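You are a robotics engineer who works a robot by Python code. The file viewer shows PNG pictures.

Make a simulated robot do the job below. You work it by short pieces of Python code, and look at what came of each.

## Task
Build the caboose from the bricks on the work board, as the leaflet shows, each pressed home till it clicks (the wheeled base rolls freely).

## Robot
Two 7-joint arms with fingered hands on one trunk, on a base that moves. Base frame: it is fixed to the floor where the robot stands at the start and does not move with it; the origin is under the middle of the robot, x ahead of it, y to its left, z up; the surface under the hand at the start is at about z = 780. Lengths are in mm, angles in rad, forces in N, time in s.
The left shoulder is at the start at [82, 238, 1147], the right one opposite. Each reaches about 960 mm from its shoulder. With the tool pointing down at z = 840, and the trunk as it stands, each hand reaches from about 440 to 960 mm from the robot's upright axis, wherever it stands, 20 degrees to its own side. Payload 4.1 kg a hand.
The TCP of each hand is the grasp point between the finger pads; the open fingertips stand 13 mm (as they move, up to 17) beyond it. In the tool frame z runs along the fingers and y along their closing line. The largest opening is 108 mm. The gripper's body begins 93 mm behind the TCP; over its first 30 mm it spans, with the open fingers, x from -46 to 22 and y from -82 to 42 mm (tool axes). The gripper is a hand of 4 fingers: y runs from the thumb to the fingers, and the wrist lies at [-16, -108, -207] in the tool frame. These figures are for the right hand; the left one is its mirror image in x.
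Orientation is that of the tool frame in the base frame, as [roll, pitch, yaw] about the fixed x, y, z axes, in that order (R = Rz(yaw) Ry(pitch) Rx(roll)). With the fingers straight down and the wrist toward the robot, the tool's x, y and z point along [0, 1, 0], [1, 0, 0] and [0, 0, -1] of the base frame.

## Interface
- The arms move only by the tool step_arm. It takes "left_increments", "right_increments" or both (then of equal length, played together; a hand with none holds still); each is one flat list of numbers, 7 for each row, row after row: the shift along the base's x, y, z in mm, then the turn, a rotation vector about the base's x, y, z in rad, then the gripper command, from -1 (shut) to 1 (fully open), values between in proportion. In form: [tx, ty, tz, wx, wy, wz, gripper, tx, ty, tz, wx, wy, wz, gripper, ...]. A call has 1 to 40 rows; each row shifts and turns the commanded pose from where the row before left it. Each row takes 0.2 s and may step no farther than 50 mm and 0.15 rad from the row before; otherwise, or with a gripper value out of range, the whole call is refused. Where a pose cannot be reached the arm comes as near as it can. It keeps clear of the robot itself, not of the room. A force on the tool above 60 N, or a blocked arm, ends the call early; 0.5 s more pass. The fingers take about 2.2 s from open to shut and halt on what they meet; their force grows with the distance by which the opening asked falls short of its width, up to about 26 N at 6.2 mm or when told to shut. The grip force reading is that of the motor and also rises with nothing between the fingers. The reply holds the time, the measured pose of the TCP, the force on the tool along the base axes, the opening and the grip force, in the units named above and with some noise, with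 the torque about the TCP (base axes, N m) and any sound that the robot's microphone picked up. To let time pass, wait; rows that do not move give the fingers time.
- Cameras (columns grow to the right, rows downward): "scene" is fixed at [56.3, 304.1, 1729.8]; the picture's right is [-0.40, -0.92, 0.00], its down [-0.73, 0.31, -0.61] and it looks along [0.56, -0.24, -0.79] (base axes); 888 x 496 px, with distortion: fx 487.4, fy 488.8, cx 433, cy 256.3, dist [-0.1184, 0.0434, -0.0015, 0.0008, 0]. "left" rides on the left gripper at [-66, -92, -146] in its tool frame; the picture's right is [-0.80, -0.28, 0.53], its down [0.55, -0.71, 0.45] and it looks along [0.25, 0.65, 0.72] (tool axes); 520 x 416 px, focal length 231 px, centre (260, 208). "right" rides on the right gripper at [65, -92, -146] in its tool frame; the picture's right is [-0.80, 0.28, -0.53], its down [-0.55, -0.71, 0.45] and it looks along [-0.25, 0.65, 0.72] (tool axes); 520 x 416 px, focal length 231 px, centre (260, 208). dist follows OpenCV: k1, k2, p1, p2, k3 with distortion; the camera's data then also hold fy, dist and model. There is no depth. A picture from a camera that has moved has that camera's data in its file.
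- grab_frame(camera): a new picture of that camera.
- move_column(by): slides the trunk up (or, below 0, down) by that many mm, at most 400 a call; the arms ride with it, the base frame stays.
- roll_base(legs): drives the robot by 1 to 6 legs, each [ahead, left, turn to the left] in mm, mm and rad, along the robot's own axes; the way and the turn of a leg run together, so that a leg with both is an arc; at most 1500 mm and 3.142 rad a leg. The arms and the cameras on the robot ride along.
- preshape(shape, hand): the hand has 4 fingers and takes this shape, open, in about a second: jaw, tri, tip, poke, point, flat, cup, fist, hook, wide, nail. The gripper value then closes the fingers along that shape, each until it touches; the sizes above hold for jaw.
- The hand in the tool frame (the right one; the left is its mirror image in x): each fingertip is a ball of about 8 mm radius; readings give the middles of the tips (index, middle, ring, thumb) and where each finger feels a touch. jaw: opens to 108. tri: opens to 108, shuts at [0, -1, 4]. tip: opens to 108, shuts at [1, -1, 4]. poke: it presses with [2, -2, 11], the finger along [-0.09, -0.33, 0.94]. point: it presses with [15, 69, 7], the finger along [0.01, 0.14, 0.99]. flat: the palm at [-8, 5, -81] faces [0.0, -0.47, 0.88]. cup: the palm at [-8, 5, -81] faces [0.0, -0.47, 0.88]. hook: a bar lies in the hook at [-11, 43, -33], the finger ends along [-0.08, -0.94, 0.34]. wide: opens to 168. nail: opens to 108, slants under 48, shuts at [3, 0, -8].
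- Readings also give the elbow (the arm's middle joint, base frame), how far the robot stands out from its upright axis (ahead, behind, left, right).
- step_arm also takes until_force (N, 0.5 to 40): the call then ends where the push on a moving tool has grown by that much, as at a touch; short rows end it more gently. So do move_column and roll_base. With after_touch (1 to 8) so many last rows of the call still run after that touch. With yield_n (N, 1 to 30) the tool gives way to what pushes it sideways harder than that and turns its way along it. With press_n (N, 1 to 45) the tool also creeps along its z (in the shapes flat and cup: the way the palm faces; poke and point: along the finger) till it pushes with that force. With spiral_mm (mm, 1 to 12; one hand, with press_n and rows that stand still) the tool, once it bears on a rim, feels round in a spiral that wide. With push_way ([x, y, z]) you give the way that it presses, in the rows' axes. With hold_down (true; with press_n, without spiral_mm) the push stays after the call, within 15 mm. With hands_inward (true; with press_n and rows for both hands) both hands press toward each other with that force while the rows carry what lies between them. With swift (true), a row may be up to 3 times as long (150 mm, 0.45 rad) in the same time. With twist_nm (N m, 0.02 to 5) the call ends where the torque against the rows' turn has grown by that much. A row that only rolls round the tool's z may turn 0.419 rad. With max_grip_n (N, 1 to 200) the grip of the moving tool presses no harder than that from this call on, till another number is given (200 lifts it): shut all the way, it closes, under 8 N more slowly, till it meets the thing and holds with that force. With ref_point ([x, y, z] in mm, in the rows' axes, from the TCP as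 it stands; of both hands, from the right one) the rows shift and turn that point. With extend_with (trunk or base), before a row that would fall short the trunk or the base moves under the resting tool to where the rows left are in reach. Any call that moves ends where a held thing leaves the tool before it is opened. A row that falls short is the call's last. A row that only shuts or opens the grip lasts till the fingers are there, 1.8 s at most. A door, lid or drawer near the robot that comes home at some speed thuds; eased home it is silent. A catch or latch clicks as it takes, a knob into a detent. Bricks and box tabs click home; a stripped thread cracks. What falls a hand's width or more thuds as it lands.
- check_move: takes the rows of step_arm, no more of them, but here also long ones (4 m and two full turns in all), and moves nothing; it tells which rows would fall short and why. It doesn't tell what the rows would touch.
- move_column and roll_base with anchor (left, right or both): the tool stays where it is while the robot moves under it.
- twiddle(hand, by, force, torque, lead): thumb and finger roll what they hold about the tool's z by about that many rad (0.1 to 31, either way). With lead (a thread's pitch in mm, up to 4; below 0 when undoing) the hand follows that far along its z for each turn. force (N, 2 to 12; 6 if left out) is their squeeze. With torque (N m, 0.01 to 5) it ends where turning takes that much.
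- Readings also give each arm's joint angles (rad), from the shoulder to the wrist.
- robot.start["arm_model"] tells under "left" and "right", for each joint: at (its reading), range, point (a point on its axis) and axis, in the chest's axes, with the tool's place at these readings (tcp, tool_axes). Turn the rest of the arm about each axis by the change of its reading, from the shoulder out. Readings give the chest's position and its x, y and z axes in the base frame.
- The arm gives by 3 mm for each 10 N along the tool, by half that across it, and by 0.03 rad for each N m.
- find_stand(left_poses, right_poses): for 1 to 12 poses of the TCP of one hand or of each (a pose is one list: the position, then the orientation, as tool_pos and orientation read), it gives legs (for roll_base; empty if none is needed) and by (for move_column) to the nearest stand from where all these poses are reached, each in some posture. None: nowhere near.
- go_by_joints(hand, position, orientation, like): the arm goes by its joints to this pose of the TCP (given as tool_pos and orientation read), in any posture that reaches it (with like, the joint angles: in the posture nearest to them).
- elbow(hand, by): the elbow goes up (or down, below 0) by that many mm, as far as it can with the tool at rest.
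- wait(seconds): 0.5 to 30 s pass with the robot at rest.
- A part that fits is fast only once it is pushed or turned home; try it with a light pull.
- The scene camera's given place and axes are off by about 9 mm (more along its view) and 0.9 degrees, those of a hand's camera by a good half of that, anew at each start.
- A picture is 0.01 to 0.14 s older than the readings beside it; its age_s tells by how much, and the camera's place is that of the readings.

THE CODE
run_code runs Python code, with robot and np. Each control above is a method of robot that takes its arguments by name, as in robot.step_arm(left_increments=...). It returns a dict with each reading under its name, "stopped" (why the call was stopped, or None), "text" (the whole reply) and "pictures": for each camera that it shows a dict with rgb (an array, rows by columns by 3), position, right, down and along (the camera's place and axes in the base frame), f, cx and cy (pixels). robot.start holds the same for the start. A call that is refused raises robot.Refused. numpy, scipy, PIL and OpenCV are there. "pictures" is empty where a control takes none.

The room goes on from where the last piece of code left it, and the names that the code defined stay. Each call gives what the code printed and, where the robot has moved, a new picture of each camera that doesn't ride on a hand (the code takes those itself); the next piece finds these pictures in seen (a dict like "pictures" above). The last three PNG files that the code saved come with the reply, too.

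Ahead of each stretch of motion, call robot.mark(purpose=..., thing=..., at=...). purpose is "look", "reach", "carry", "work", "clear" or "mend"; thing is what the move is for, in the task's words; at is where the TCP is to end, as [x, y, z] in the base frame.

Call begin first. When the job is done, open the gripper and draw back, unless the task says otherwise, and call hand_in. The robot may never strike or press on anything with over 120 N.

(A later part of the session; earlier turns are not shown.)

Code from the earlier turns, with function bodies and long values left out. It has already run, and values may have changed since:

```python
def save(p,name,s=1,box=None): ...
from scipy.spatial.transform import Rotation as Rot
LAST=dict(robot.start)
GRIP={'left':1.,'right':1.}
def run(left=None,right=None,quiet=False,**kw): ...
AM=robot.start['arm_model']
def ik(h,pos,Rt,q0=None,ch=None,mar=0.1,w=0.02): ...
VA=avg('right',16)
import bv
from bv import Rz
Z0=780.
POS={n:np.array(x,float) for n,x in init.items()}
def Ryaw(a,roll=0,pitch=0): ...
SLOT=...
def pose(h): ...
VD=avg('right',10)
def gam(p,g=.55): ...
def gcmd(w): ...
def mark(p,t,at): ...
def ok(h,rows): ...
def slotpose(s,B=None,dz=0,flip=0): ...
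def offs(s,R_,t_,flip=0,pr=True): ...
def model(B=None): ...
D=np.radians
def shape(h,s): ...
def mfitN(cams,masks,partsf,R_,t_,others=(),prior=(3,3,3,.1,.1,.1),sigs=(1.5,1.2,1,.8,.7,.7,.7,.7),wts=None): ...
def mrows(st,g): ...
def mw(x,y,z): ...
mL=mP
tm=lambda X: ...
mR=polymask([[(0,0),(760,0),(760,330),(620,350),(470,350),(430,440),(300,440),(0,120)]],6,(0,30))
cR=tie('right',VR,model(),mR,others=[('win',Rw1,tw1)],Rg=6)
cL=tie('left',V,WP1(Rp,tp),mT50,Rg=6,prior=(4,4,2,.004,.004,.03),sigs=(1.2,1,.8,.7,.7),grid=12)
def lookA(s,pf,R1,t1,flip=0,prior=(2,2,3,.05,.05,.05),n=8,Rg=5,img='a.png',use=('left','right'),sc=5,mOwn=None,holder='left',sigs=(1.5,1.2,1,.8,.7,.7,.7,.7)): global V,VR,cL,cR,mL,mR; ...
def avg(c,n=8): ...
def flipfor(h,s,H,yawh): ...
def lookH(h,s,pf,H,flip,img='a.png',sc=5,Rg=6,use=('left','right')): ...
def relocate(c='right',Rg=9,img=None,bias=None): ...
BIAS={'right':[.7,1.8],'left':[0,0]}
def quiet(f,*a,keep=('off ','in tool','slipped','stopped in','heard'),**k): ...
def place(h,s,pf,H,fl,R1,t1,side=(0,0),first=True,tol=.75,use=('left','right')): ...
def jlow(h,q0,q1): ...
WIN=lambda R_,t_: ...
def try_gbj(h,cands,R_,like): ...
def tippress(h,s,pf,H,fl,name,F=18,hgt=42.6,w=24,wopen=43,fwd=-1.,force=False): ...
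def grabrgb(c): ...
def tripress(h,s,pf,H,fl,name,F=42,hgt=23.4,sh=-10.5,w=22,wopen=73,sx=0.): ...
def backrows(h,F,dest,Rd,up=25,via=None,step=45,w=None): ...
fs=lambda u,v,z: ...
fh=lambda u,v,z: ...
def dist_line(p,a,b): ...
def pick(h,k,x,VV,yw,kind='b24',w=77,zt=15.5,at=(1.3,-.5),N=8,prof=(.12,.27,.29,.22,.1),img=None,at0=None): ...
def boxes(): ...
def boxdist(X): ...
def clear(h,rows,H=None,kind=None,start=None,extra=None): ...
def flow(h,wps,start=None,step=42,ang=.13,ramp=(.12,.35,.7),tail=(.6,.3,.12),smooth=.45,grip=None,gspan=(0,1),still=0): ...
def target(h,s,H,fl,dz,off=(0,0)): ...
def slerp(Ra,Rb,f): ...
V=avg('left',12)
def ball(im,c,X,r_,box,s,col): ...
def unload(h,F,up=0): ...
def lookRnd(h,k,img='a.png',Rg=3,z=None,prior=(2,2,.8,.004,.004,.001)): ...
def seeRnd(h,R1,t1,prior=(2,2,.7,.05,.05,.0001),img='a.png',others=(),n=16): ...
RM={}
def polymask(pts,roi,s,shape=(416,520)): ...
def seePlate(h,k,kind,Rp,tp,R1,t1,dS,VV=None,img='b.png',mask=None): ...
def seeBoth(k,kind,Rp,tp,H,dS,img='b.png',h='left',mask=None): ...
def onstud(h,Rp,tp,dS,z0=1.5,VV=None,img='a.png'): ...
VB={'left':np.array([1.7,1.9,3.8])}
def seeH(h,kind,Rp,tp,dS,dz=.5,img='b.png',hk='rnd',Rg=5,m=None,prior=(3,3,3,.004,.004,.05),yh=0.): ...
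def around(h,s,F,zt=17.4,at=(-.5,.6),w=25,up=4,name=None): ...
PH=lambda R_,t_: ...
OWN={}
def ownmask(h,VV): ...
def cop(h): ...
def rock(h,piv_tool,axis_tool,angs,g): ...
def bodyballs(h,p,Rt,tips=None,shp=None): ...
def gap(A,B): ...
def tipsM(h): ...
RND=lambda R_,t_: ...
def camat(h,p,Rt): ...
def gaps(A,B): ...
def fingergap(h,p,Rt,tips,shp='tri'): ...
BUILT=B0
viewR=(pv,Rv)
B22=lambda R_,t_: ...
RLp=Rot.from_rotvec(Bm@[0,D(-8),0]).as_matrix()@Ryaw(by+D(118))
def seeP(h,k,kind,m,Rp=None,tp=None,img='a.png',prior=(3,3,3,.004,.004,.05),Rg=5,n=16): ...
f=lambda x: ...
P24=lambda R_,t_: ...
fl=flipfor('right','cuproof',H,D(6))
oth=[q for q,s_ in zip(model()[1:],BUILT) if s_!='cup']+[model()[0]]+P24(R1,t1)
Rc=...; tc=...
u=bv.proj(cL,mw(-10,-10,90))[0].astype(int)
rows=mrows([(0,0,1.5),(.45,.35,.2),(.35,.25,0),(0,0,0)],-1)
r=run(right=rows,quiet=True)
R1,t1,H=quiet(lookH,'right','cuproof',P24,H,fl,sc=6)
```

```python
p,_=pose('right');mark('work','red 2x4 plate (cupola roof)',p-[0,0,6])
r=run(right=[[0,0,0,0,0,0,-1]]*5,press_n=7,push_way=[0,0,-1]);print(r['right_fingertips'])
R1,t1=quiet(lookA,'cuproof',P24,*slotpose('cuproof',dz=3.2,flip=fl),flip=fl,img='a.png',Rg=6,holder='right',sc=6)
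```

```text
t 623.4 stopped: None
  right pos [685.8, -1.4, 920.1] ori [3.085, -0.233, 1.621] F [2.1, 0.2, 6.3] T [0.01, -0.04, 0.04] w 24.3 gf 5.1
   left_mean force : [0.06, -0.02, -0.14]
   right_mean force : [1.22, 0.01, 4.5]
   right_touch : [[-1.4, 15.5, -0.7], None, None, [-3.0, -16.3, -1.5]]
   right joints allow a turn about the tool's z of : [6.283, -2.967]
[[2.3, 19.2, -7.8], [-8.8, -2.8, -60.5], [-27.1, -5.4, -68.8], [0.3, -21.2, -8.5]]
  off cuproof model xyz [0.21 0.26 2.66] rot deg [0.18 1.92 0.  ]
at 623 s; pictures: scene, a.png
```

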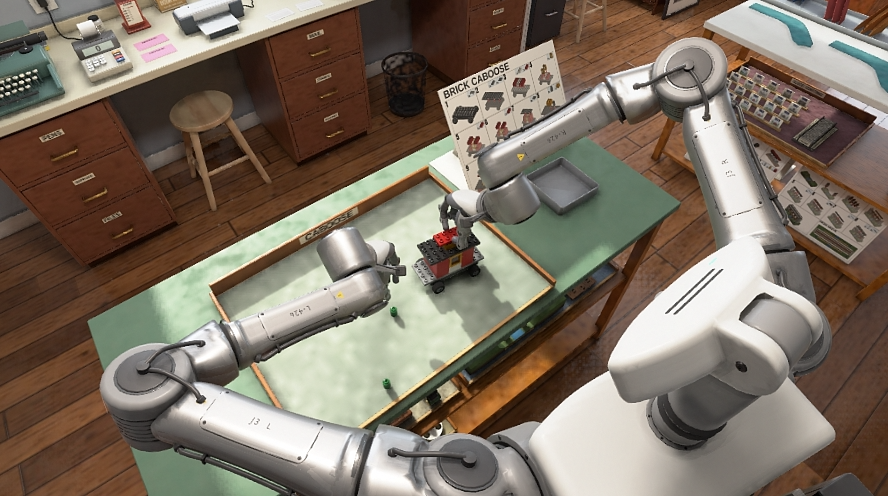

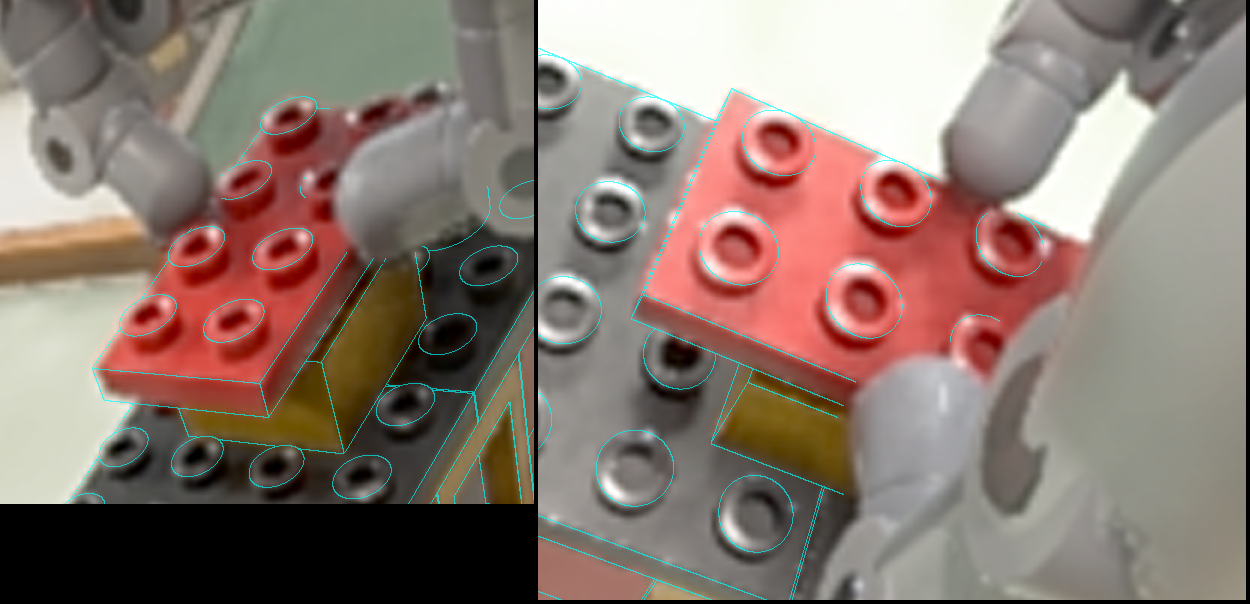

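```python
r=run(right=[[0,0,0,0,0,0,-1]]*7,press_n=26,push_way=[0,0,-1]);print(r['right_fingertips'])
R1,t1=quiet(lookA,'cuproof',P24,*slotpose('cuproof',dz=.5,flip=fl),flip=fl,img='a.png',Rg=8,holder='right',sc=6)
```

```text
t 625.2 stopped: None
  right pos [685.6, -1.6, 897.8] ori [3.085, -0.231, 1.621] F [0.6, 0.9, 15.6] T [-0.1, 0.13, 0.02] w 26.6 gf 5.1
   left_mean force : [0.02, -0.04, 0.17]
   right_mean force : [1.15, 0.39, 9.95]
   right_touch : [[1.7, 15.8, -8.2], [-14.3, 15.0, -29.4], None, [-3.2, -18.6, -5.3]]
   right joints allow a turn about the tool's z of : [6.283, -2.967]
   heard : click
[[1.9, 20.2, -7.3], [-8.8, -2.8, -60.5], [-27.1, -5.4, -68.8], [-0.4, -21.4, -10.1]]
  off cuproof model xyz [ 0.33  0.28 -0.38] rot deg [ 0.15 -0.07 -0.14]
at 625 s; pictures: scene, a.png
```

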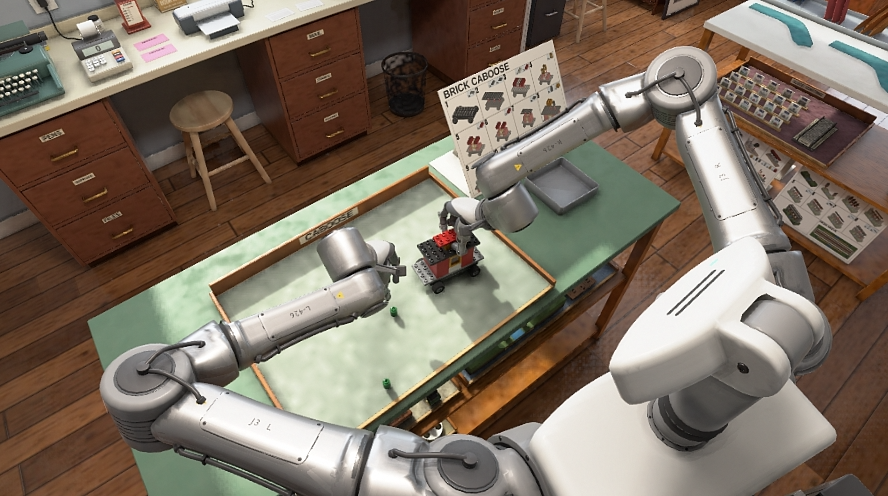

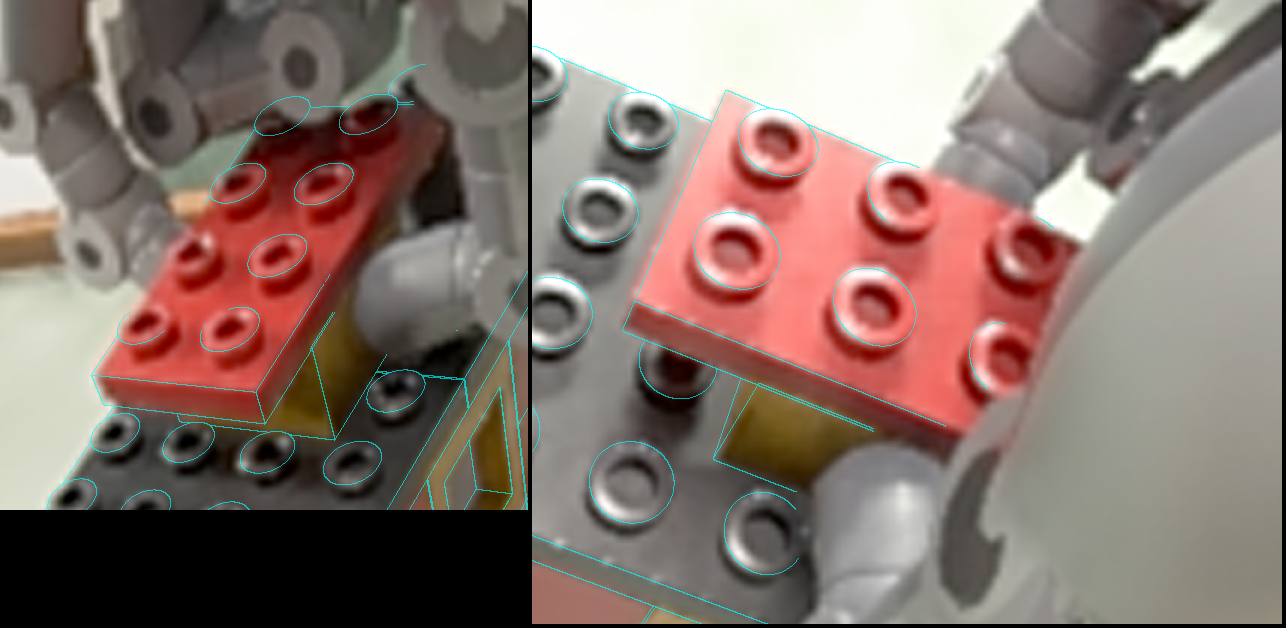

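```python
import inspect
print(SLOT);print(BUILT);print(POS)
ps={c:avg(c,6) for c in ['scene','left','right']}
save(ps['scene'],'a.png',3,(380,100,760,380));save(ps['left'],'b.png',2);save(ps['right'],'c.png',2)
```

```text
{'deckL': ('p44', -48, 0, 0, 0), 'deckM': ('p24', 0, 0, 0, 90), 'deckR': ('p44', 48, 0, 0, 0), 'white': ('b24', 0, 0, 6.4, 90), 'L1': ('b24', -32, 0, 6.4, 90), 'R1': ('b24', 32, 0, 6.4, 90), 'winN': ('win', 0, -24, 25.6, 0), 'winF': ('win', 0, 24, 25.6, 0), 'L2': ('b24', -32, 0, 25.6, 90), 'R2': ('b24', 32, 0, 25.6, 90), 'L3': ('b24', -32, 0, 44.8, 90), 'R3': ('b24', 32, 0, 44.8, 90), 'roofL': ('p44', -32, 0, 64, 0), 'roofR': ('p44', 32, 0, 64, 0), 'cup': ('b22', 0, 0, 70.4, 0), 'chim': ('rnd', 40, -8, 70.4, 0), 'cuproof': ('p24', 0, 0, 89.6, 0), 'lampL': ('rnd', -72, -24, 6.4, 0), 'lampR': ('rnd', 72, 24, 6.4, 0), 'tmp': ('rnd', -40, 8, 70.4, 0)}
['deckM', 'deckL', 'deckR', 'white', 'L1', 'R1', 'winF', 'winN', 'R2', 'L2', 'L3', 'R3', 'roofL', 'roofR', 'chim', 'cup']
{'base': array([684.81,  -0.69,  -1.47]), 'g1': array([889.01, 148.94,  -1.39]), 'g2': array([772.5 ,  96.  ,  -1.93]), 'k1': array([737.59, 215.11,  -2.09]), 'k2': array([525.65, 291.38,  -1.59]), 'w': array([837.46, 325.2 ,  -2.85]), 'r1': array([865.5 , 231.55,  -0.96]), 'r2': array([887.9 ,  36.68,  -0.88]), 'r3': array([576.79, -62.81,  -2.69]), 'r4': array([433.26, 389.24,  -2.27]), 'rp': array([832.4 , -68.  ,  -1.94]), 'w2': array([ 576.67, -170.45,   -3.13]), 'r5': array([787.83, 428.68,  -1.11]), 'r6': array([620.5 , 374.84,  -1.33]), 'g3': array([672.75, 368.52,  -1.86]), 'y': array([700.28, 315.56,  -1.12]), 'w1': array([754.66, 359.22,   2.79]), 'gr1': array([623.81, 161.66,  -0.  ]), 'gr2': array([470.82, 234.34,   0.  ]), 'ch': array([538.03, 370.3 ,   0.  ]), 'g3@0': array([693.3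 , 433.44,  -1.94]), 'g3@1': array([685.31, 393.47,  -1.78]), 'g3@2': array([683.  , 385.73,  -1.88]), 'y@3': array([694.91, 325.38,  -1.42]), 'y@4': array([693.93, 321.52,  -1.35]), 'g3@5': array([675.52, 373.01,  -1.76]), 'g3@6': array([669.72, 354.16,  -1.51]), 'g3@7': array([666.  , 366.53,  -1.6 ]), 'g3@8': array([667.  , 367.55,  -2.01])}
at 625 s; pictures: a.png, b.png, c.png
```

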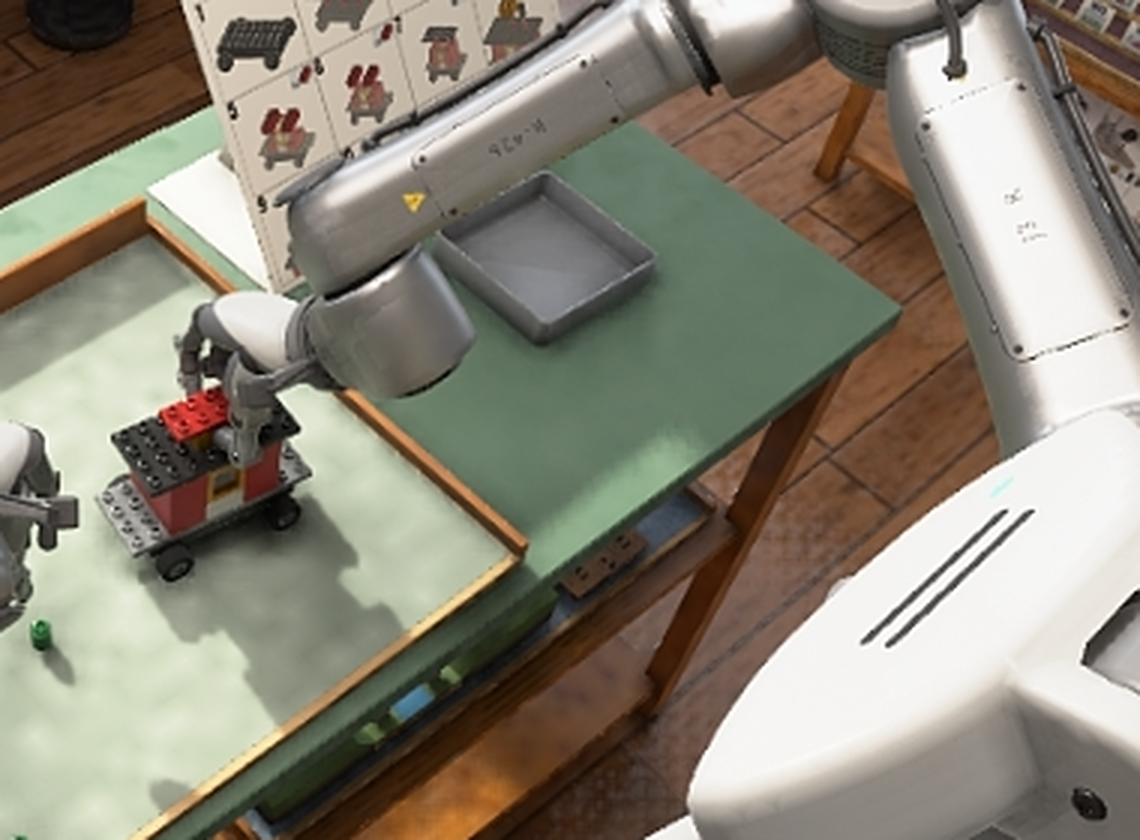

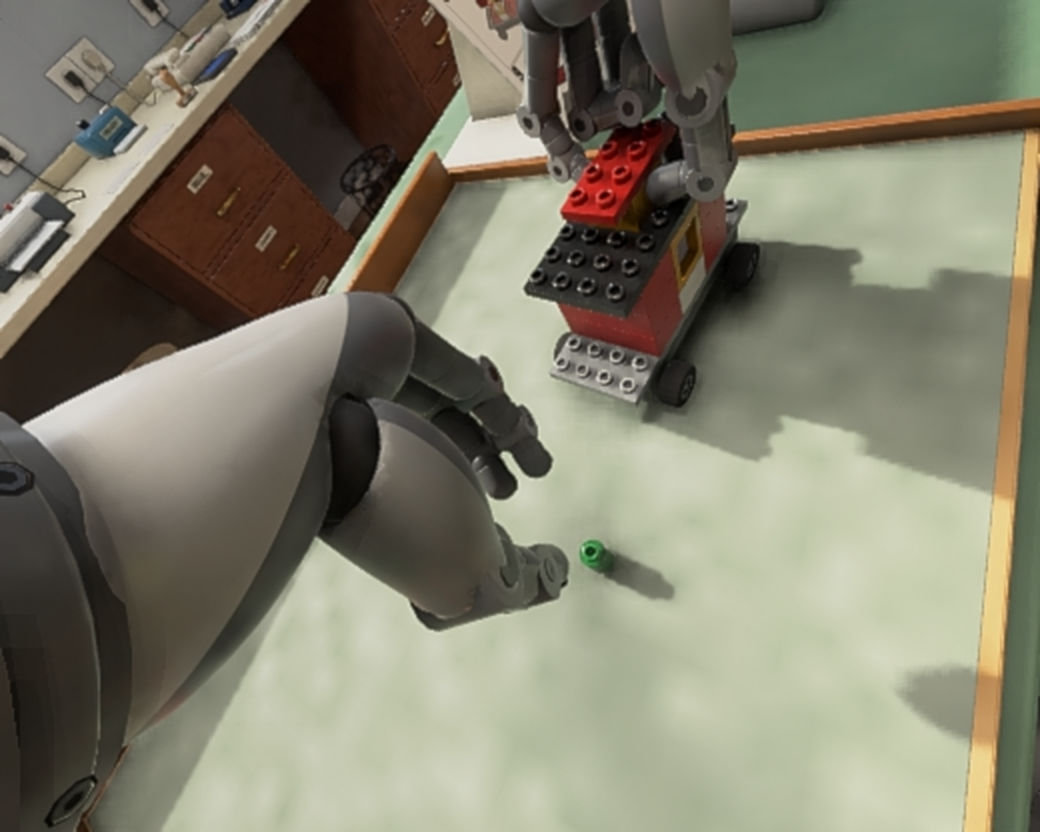

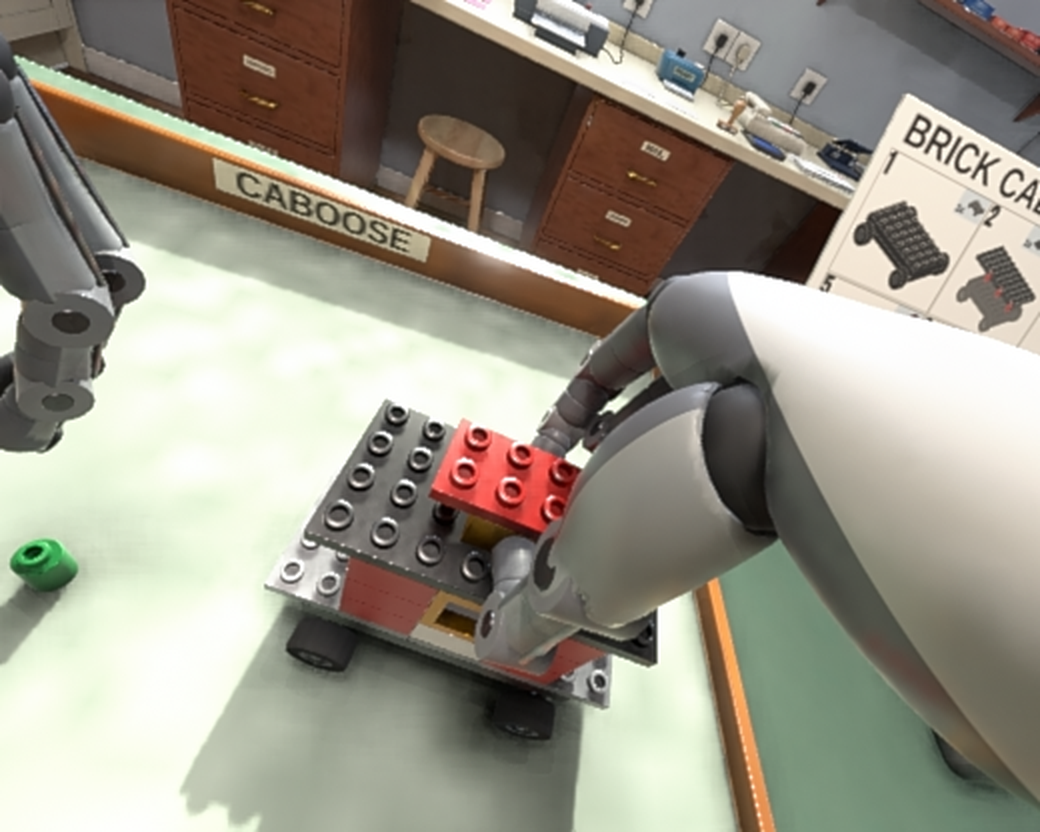

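```python
BUILT.append('cuproof');OWN['right']=None
print('HL nest',RM.keys(), POS['gr1'],POS['gr2'])
tipsN=np.array([[-10.4, 15, 4],[10.0, 15, 4],[27.2, -8.3, -59.7],[0.8, -16.0, 3.2]])
Rs,ts=slotpose('lampL')
pr_,Rr_=pose('right')
Hn=np.array([-.5,.5,17.8])
for off in [(0,0,0),(0,0,6),(-15,-5,15),(-30,-10,30)]:
    t=ts+Rz(POS['base'][2])@np.array(off,float)
    pl=t-RLp@Hn
    A=bodyballs('left',pl,RLp,tipsN,'tri');B=bodyballs('right',pr_,Rr_)
    Dm=(np.linalg.norm(A[0][:,None]-B[0][None],axis=2)-A[1][:,None]-B[1][None]);i,j=np.unravel_index(Dm.argmin(),Dm.shape)
    print(off,pl.round(1),'gap',Dm.min().round(1),tm(A[0][i]).round(),A[1][i],tm(B[0][j]).round(),B[1][j],'fingergap',fingergap('left',pl,RLp,tipsN))
    for st in [(40,24),(56,24),(56,-24)]:
        Rv=viewR[1];pp=mw(st[0],st[1],74.6)-Rv@[2,-2,11]
        tp=np.array([[2,2,4],[-9,-3,-60],[-27,-5,-68],[0,-10,-45.]])
        print('    poke',st,gap(A,bodyballs('right',pp,Rv,tp,'poke')).round(1))
```

```text
HL nest dict_keys(['left']) [623.81 161.66  -0.  ] [470.82 234.34   0.  ]
(0, 0, 0) [653.2  70.9 845.5] gap -45.5 [ -67. -127.  234.] 62.0 [-37. -98. 232.] 26.0 fingergap (np.float64(5.8), array([-75.,  -2.,  25.]))
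    poke (40, 24) 29.2
    poke (56, 24) 41.9
    poke (56, -24) 54.3
(0, 0, 6) [653.2  70.9 851.5] gap -44.8 [ -67. -127.  240.] 62.0 [-37. -98. 232.] 26.0 fingergap (np.float64(7.2), array([-72.,  -6.,  26.]))
    poke (40, 24) 25.4
    poke (56, 24) 38.7
    poke (56, -24) 51.5
(-15, -5, 15) [646.7  85.3 860.5] gap -28.4 [ -82. -132.  249.] 62.0 [-37. -98. 232.] 26.0 fingergap (np.float64(17.1), array([-87., -11.,  35.]))
    poke (40, 24) 33.5
    poke (56, 24) 48.1
    poke (56, -24) 57.6
(-30, -10, 30) [640.3  99.8 875.5] gap -28.6 [-25. -85. 217.] 26.0 [-37. -98. 232.] 26.0 fingergap (np.float64(28.0), array([-96., -53.,  58.]))
    poke (40, 24) 42.7
    poke (56, 24) 58.3
    poke (56, -24) 65.0
at 625 s; pictures: none, as the robot has not moved
```

```python
Rv=viewR[1];g=gcmd(46)
p,Rt=pose('right')
pHold=mw(40,24,74.6)-Rv@[2,-2,11]
pUp=pHold+Rz(POS['base'][2])@[14,0,44]
pre=np.array([[0,0,3.5,0,0,0,g],[0,0,3.5,0,0,0,g],[0,0,1,0,0,0,g],[0,0,.5,0,0,0,g]])
GRIP['right']=g
st=(p+[0,0,1.],Rt)
rows=np.vstack([pre,flow('right',[(p+[0,-4,40],Rt),(pUp,Rv)],start=st,step=22,ang=.09)])
print(pHold,pUp,len(rows));print(rows[:,:3].round(1).tolist())
if ok('right',rows):
    mark('clear','red cupola plate',pUp)
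    r=run(right=rows)
    print(r['right_fingertips'])
    VL=avg('left',8);save(VL,'b.png',4,(220,20,420,230))
```

```text
[715.46 -44.08 905.35] [716.82 -58.01 949.35] 14
[[0.0, 0.0, 3.5], [0.0, 0.0, 3.5], [0.0, 0.0, 1.0], [0.0, 0.0, 0.5], [0.0, -0.2, 2.2], [0.0, -0.7, 6.5], [0.1, -1.4, 12.9], [1.9, -4.7, 14.8], [6.3, -11.3, 5.4], [7.5, -13.1, 2.8], [7.6, -13.2, 2.8], [4.5, -7.9, 1.7], [2.3, -3.9, 0.8], [0.9, -1.6, 0.3]]
t 629.2 stopped: None
  right pos [716.4, -59.6, 949.7] ori [3.051, -0.434, 1.871] F [-1.1, 0.2, -0.6] T [0.01, 0.02, 0.0] w 47.9 gf 0.1
   right joints allow a turn about the tool's z of : [6.283, -2.793]
[[-0.7, 31.3, -8.2], [-9.2, -4.3, -50.7], [-27.7, -6.7, -59.4], [-1.3, -30.9, -9.3]]
at 629 s; pictures: scene, b.png
```

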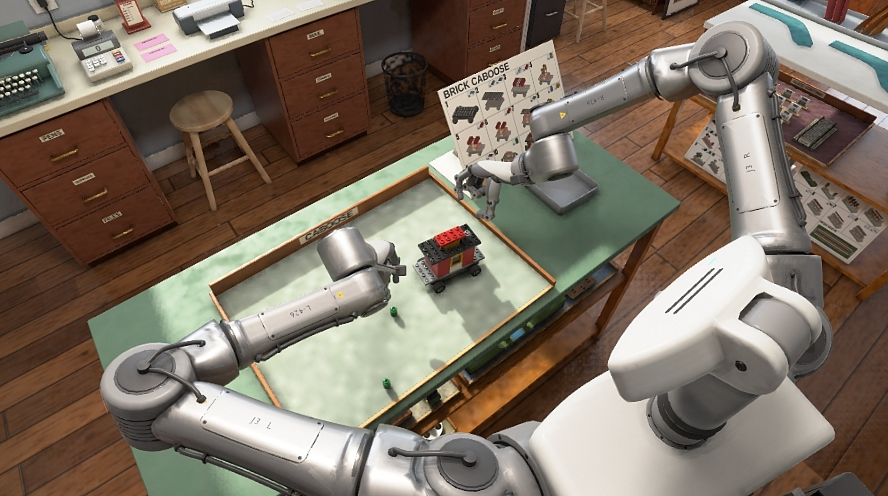

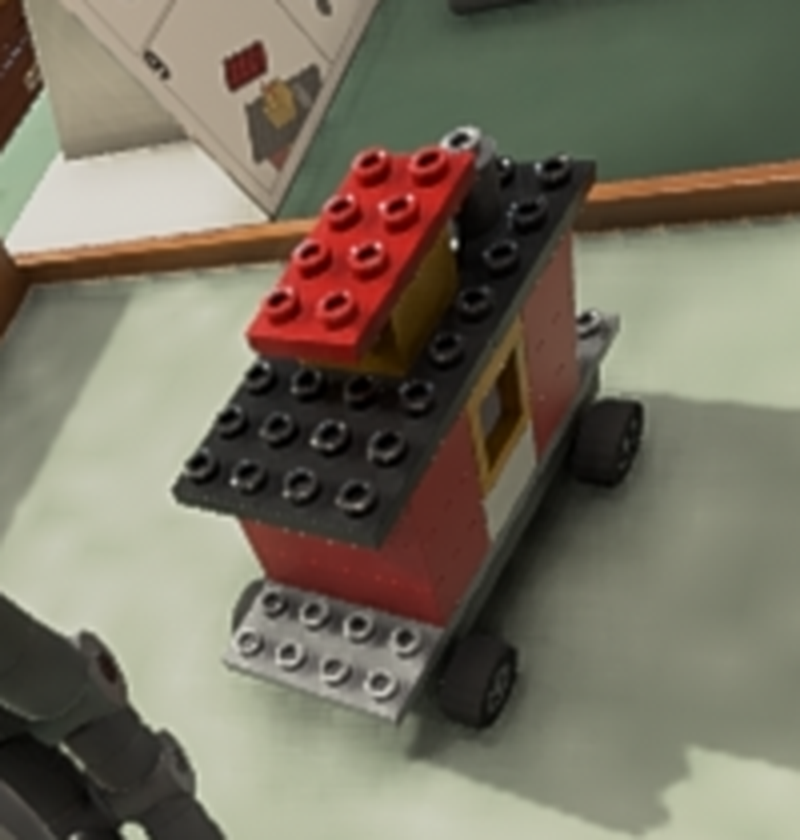

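```python
print(POS['base'])
quiet(relocate,'left',keep=('base',),Rg=10,img='a.png')
print(POS['base'],np.degrees(POS['base'][2]))
x,VV,H=lookRnd('left','gr1',img='b.png');print(x,H[1])
VRr=avg('right',12);save(VRr,'c.png',2)
import os;print([f for f in os.listdir('.') if f.endswith('.png') or f.endswith('.pkl') or f.endswith('.npz')])
```

```text
[684.81  -0.69  -1.47]
  base [685.01  -2.02] -84.3
  base [685.    -1.99] -84.3
[685.    -1.99  -1.47] -84.31309176566619
   gr1 [623.64 160.66] 0.0 coarse [ 0. -1.] 0.56/0.28 sc 17 in tool [ 11.5   11.14 110.24]
[623.64 160.66   0.  ] [ 11.5   11.14 110.24]
['r.png', 't.png', 'a.png', 'c.png', 's.png', 's2.png', 'z3.png', 'z1.png', 'l.png', 'left.png', 'z2.png', 'b.png', 'right.png']
at 629 s; pictures: a.png, b.png, c.png
```

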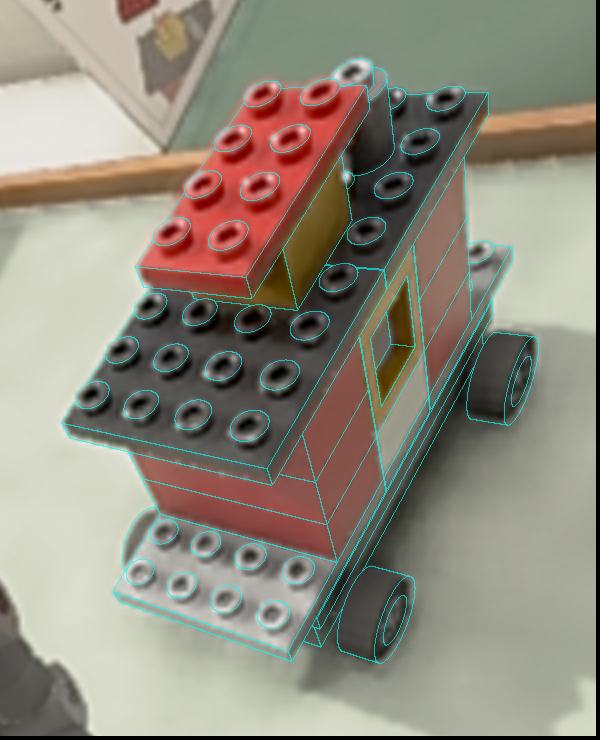

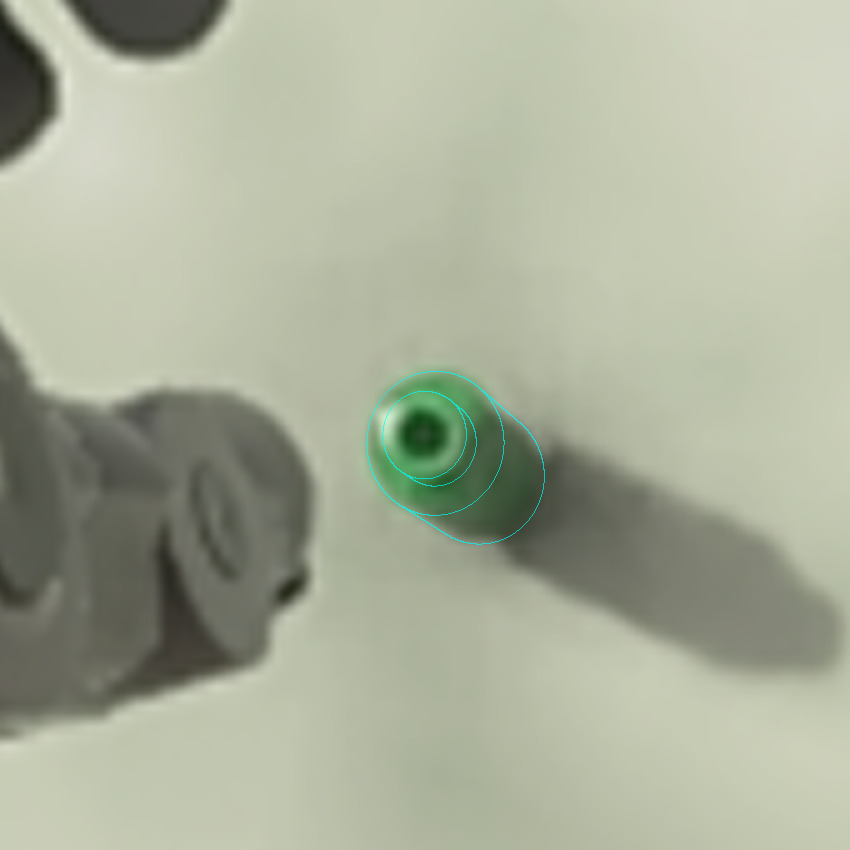

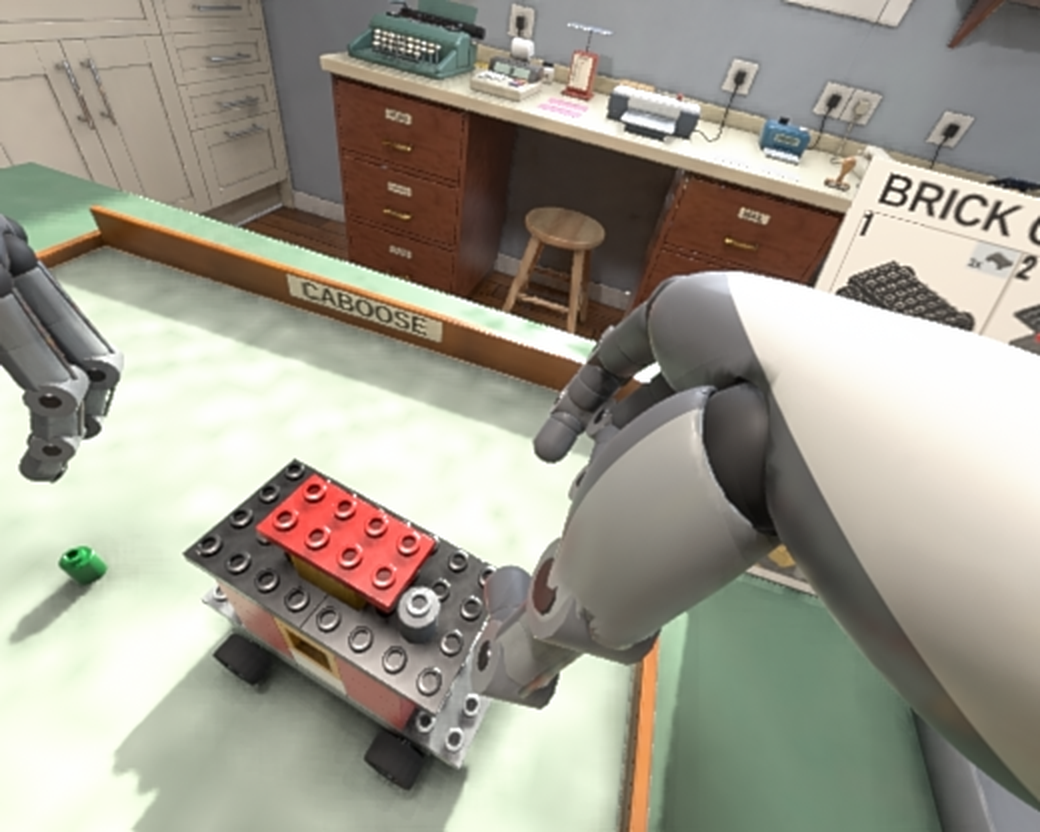

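```python
def ispic(v): return isinstance(v,dict) and 'rgb' in v
out=[]
for k,v in list(globals().items()):
    if ispic(v): out.append((k,v['rgb'].shape[:2],np.round(v['position']).tolist()))
    elif isinstance(v,(list,tuple)) and len(v) and ispic(v[0]): out.append((k+'[]',len(v),np.round(v[0]['position']).tolist()))
    elif isinstance(v,dict) and len(v) and ispic(list(v.values())[0]): out.append((k+'{}',list(v.keys()),))
    elif isinstance(v,np.ndarray) and v.ndim==3 and v.shape[2]==3 and v.shape[0]>100: out.append((k,'arr',v.shape))
for o in out: print(o)
```

```text
('seen{}', ['scene'])
('P0{}', ['scene', 'left', 'right'])
('c', (416, 520), [774.0, 22.0, 943.0])
('A0{}', ['scene', 'left', 'right'])
('S', (496, 888), [56.0, 304.0, 1730.0])
('L', (416, 520), [448.0, 313.0, 1225.0])
('R', (416, 520), [458.0, -48.0, 1206.0])
('cs', (496, 888), [65.0, 304.0, 1730.0])
('V', (416, 520), [534.0, 160.0, 1062.0])
('VA', (416, 520), [754.0, -334.0, 1029.0])
('SA', (496, 888), [56.0, 304.0, 1730.0])
('SB', (496, 888), [56.0, 304.0, 1730.0])
('im', 'arr', (840, 1140, 3))
('VIEW0{}', ['scene', 'left', 'right'])
('VC', (416, 520), [432.0, -274.0, 1059.0])
('VD', (416, 520), [495.0, -274.0, 1060.0])
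('LD', (416, 520), [510.0, 311.0, 1226.0])
('SD', (496, 888), [56.0, 304.0, 1730.0])
('cam', (416, 520), [732.0, 278.0, 954.0])
('VS', (496, 888), [56.0, 304.0, 1730.0])
('sv', (496, 888), [56.0, 304.0, 1730.0])
('rv', (416, 520), [494.0, -274.0, 1060.0])
('V2', (416, 520), [712.0, 255.0, 998.0])
('NV{}', [66, 56, 48])
('cm', (416, 520), [502.0, -274.0, 1053.0])
('Vb', (416, 520), [735.0, 266.0, 966.0])
('VR', (416, 520), [584.0, 27.0, 1050.0])
('VV', (416, 520), [535.0, 160.0, 1062.0])
('cL', (416, 520), [536.0, 161.0, 1066.0])
('cR', (416, 520), [589.0, 21.0, 1042.0])
('c0', (416, 520), [501.0, -275.0, 1054.0])
('VL', (416, 520), [535.0, 160.0, 1062.0])
('V6', (416, 520), [579.0, 515.0, 998.0])
('VY', (416, 520), [600.0, 364.0, 992.0])
('ps{}', ['scene', 'left', 'right'])
('VRr', (416, 520), [616.0, -89.0, 1102.0])
at 629 s; pictures: none, as the robot has not moved
```

```python
save(VA,'a.png',3);save(VD,'b.png',3)
```

```text
at 629 s; pictures: a.png, b.png
```

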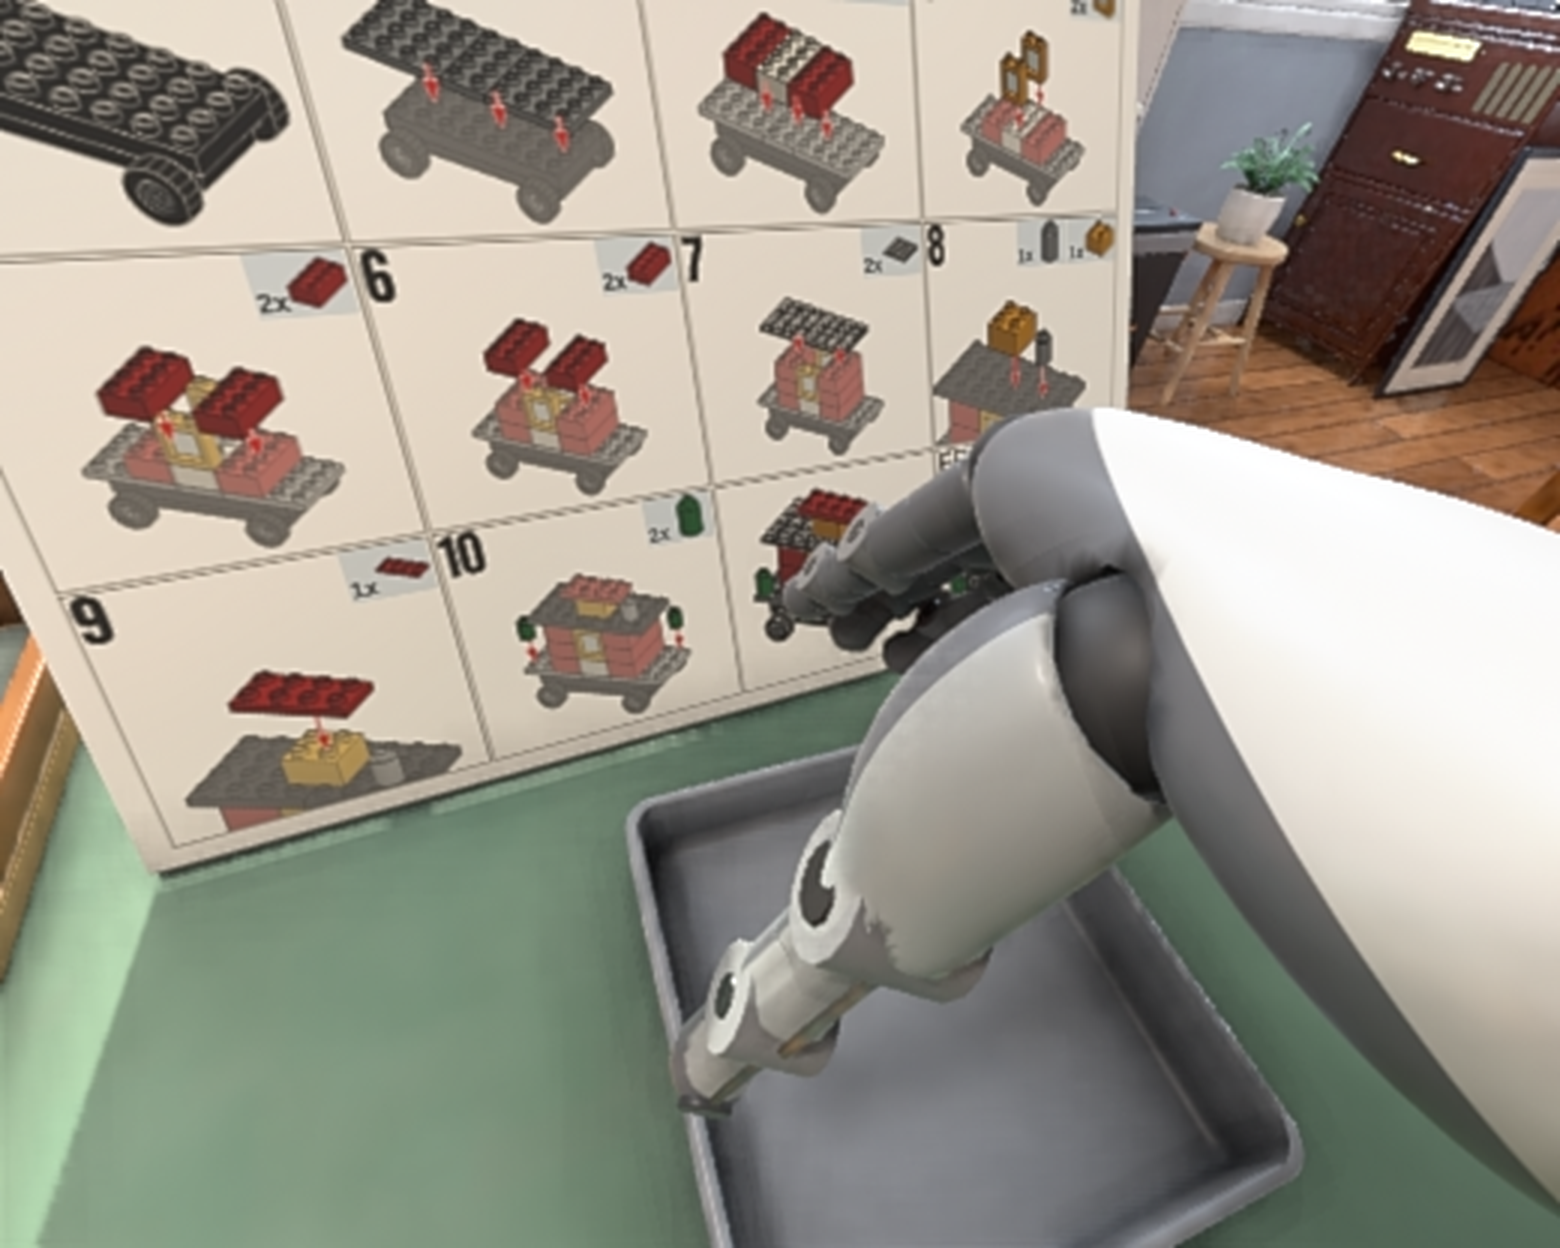

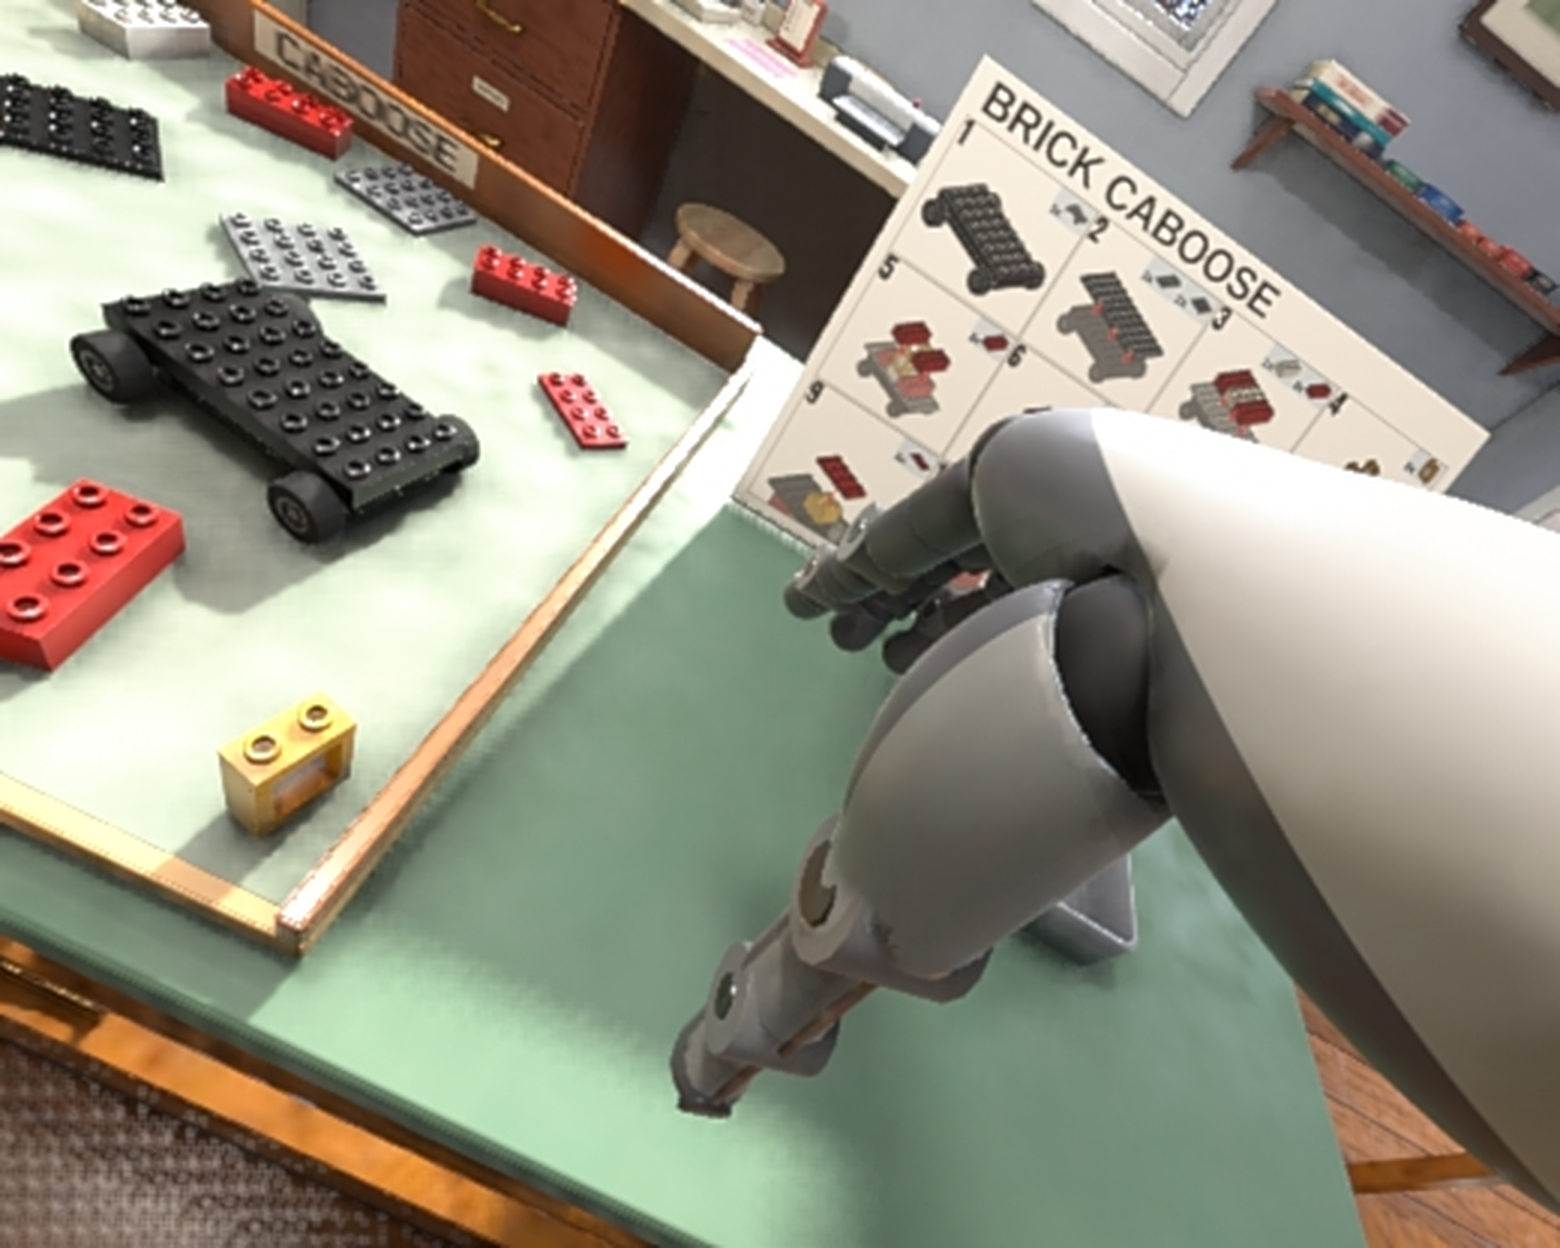

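```python
def Rlamp(h,ang,lean,dirn=None):
    # tool y at ang (deg) in model; lean outward (wrist away from the car along model -x for left, +x for right)
    yaw=POS['base'][2]+D(ang);s=-1 if h=='left' else 1
    out=Rz(POS['base'][2])@np.array([s,0,0.]) if dirn is None else Rz(POS['base'][2]+D(dirn))@np.array([1.,0,0])
    ax=np.cross([0,0,1],out);return Rot.from_rotvec(ax*D(lean)).as_matrix()@Ryaw(yaw)
print(np.round(Rlamp('left',118,8),2))
def upper(h,p,Rt,tips,zmin=40):
    C_,r_=bodyballs(h,p,Rt,tips,'tri');X=tm(C_);d=boxdist(X)-r_;hi=X[:,2]>zmin;i=d[hi].argmin();return round(d[hi][i],1),((C_[hi][i]-p)@Rt).round().tolist()
Rs,ts=slotpose('lampL')
for ang in (100,110,118,126,135):
    for lean in (0,3,5,8):
        R_=Rlamp('left',ang,lean);pl=ts+[0,0,13.8]-R_@[-.5,.5,4]
        q=ik('left',pl,R_,np.array(LAST['left_joint angles']));rg=np.array(AM['left']['range']);m=np.minimum(q[0]-rg[:,0],rg[:,1]-q[0]).min()
        print(ang,lean,upper('left',pl,R_,tipsN),'ik %.1f %.3f m %.2f'%(q[1],q[2],m))
```

```text
[[-0.55  0.83  0.01]
 [ 0.82  0.55 -0.14]
 [-0.12 -0.07 -0.99]]
100 0 (np.float64(-7.3), [-10.0, 34.0, -40.0]) ik 0.0 0.000 m 0.36
100 3 (np.float64(-5.0), [-10.0, 34.0, -40.0]) ik 0.0 0.000 m 0.35
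100 5 (np.float64(-3.4), [-10.0, 34.0, -40.0]) ik 0.0 0.000 m 0.34
100 8 (np.float64(-1.1), [-10.0, 34.0, -40.0]) ik 0.0 0.000 m 0.33
110 0 (np.float64(-1.2), [-10.0, 34.0, -40.0]) ik 0.0 0.000 m 0.26
110 3 (np.float64(1.1), [-10.0, 34.0, -40.0]) ik 0.0 0.000 m 0.29
110 5 (np.float64(2.6), [-10.0, 34.0, -40.0]) ik 0.0 0.000 m 0.32
110 8 (np.float64(4.8), [-10.0, 33.0, -35.0]) ik 0.0 0.000 m 0.35
118 0 (np.float64(3.6), [-10.0, 34.0, -40.0]) ik 0.0 0.000 m 0.19
118 3 (np.float64(5.9), [-10.0, 34.0, -40.0]) ik 0.0 0.000 m 0.22
118 5 (np.float64(7.4), [-10.0, 33.0, -35.0]) ik 0.0 0.000 m 0.25
118 8 (np.float64(9.5), [-10.0, 33.0, -35.0]) ik 0.0 0.000 m 0.28
126 0 (np.float64(6.8), [1.0, -29.0, -16.0]) ik 0.0 0.000 m 0.14
126 3 (np.float64(7.3), [1.0, -29.0, -16.0]) ik 0.0 0.000 m 0.17
126 5 (np.float64(7.6), [1.0, -29.0, -16.0]) ik 0.0 0.000 m 0.19
126 8 (np.float64(8.2), [1.0, -29.0, -16.0]) ik 0.0 0.000 m 0.23
135 0 (np.float64(2.9), [1.0, -29.0, -16.0]) ik 0.0 0.000 m 0.10
135 3 (np.float64(3.2), [1.0, -29.0, -16.0]) ik 0.0 0.000 m 0.13
135 5 (np.float64(3.4), [1.0, -29.0, -16.0]) ik 0.0 0.000 m 0.16
135 8 (np.float64(3.9), [1.0, -29.0, -16.0]) ik 0.0 0.000 m 0.19
at 629 s; pictures: none, as the robot has not moved
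```

```python
mark('reach','caboose roof (steady the car)',pHold)
r=shape('right','poke')
tipsP=np.array(LAST['right_fingertips'])
RLp=Rlamp('left',122,4);yawp=POS['base'][2]+D(122)
RLg=Rz(D(0)-yawp)@RLp
def nestpose(h,x,R_,zb,at,zt):
    """TCP so that the round's axis passes the nest at fingertip level"""
    return np.r_[x[:2],zb+(zt-4)]-R_@(np.array([at[0],at[1],4.])+VB.get(h,np.zeros(3)))
pG=nestpose('left',POS['gr1'],RLg,Z0,(-.5,.5),18.2);print('pG',pG,VB)
PB0=POS['base'].copy()
quiet(relocate,'right',keep=('base',),Rg=10,bias=[0,0],img='a.png');PBr=POS['base'].copy();POS['base']=PB0.copy();print('right sees',PBr,'left',PB0,BIAS)
for hh in (0,10,30): print(hh,fingergap('right',pHold+[0,0,hh],Rv,tipsP,'poke'))
C_,r_=bodyballs('right',pHold,Rv,tipsP,'poke');X=tm(C_);d=boxdist(X)-r_;o=np.argsort(d)[:14];print(np.c_[X[o],d[o]].round(1))
```

```text
shape poke [[2.8, 6.2, 5.4], [-10.9, -3.6, -48.5], [-27.4, -7.0, -56.6], [5.4, -0.9, -43.7]] [716.3, -59.3, 949.8]
pG [621.53 159.93 811.12] {'left': array([1.7, 1.9, 3.8])}
  base [685.42  -0.36] -84.5
  base [685.42  -0.36] -84.5
right sees [685.42  -0.36  -1.47] left [685.    -1.99  -1.47] {'right': [0.7, 1.8], 'left': [0, 0]}
0 (np.float64(-2.4), array([39., 32., 81.]))
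10 (np.float64(7.6), array([39., 32., 91.]))
30 (np.float64(11.2), array([ 39.,  32., 111.]))
[[ 39.1  31.8  80.7  -2.4]
 [ 39.5  33.2  82.1  -1. ]
 [ 39.9  34.6  83.5   0.6]
 [ 40.2  36.   84.9   2.2]
 [ 40.6  37.4  86.3   4. ]
 [ 41.   38.8  87.7   5.8]
 [ 41.4  40.1  89.1   7.6]
 [ 55.6   3.4 109.6   7.8]
 [ 55.6   3.4 109.6   7.8]
 [ 57.6  -0.2 110.9   8.6]
 [ 41.8  41.5  90.5   9.4]
 [ 41.8  41.5  90.5   9.4]
 [ 59.5  -3.7 112.2   9.8]
 [ 56.1   6.3 111.9  10.8]]
at 631 s; pictures: scene, a.png
```

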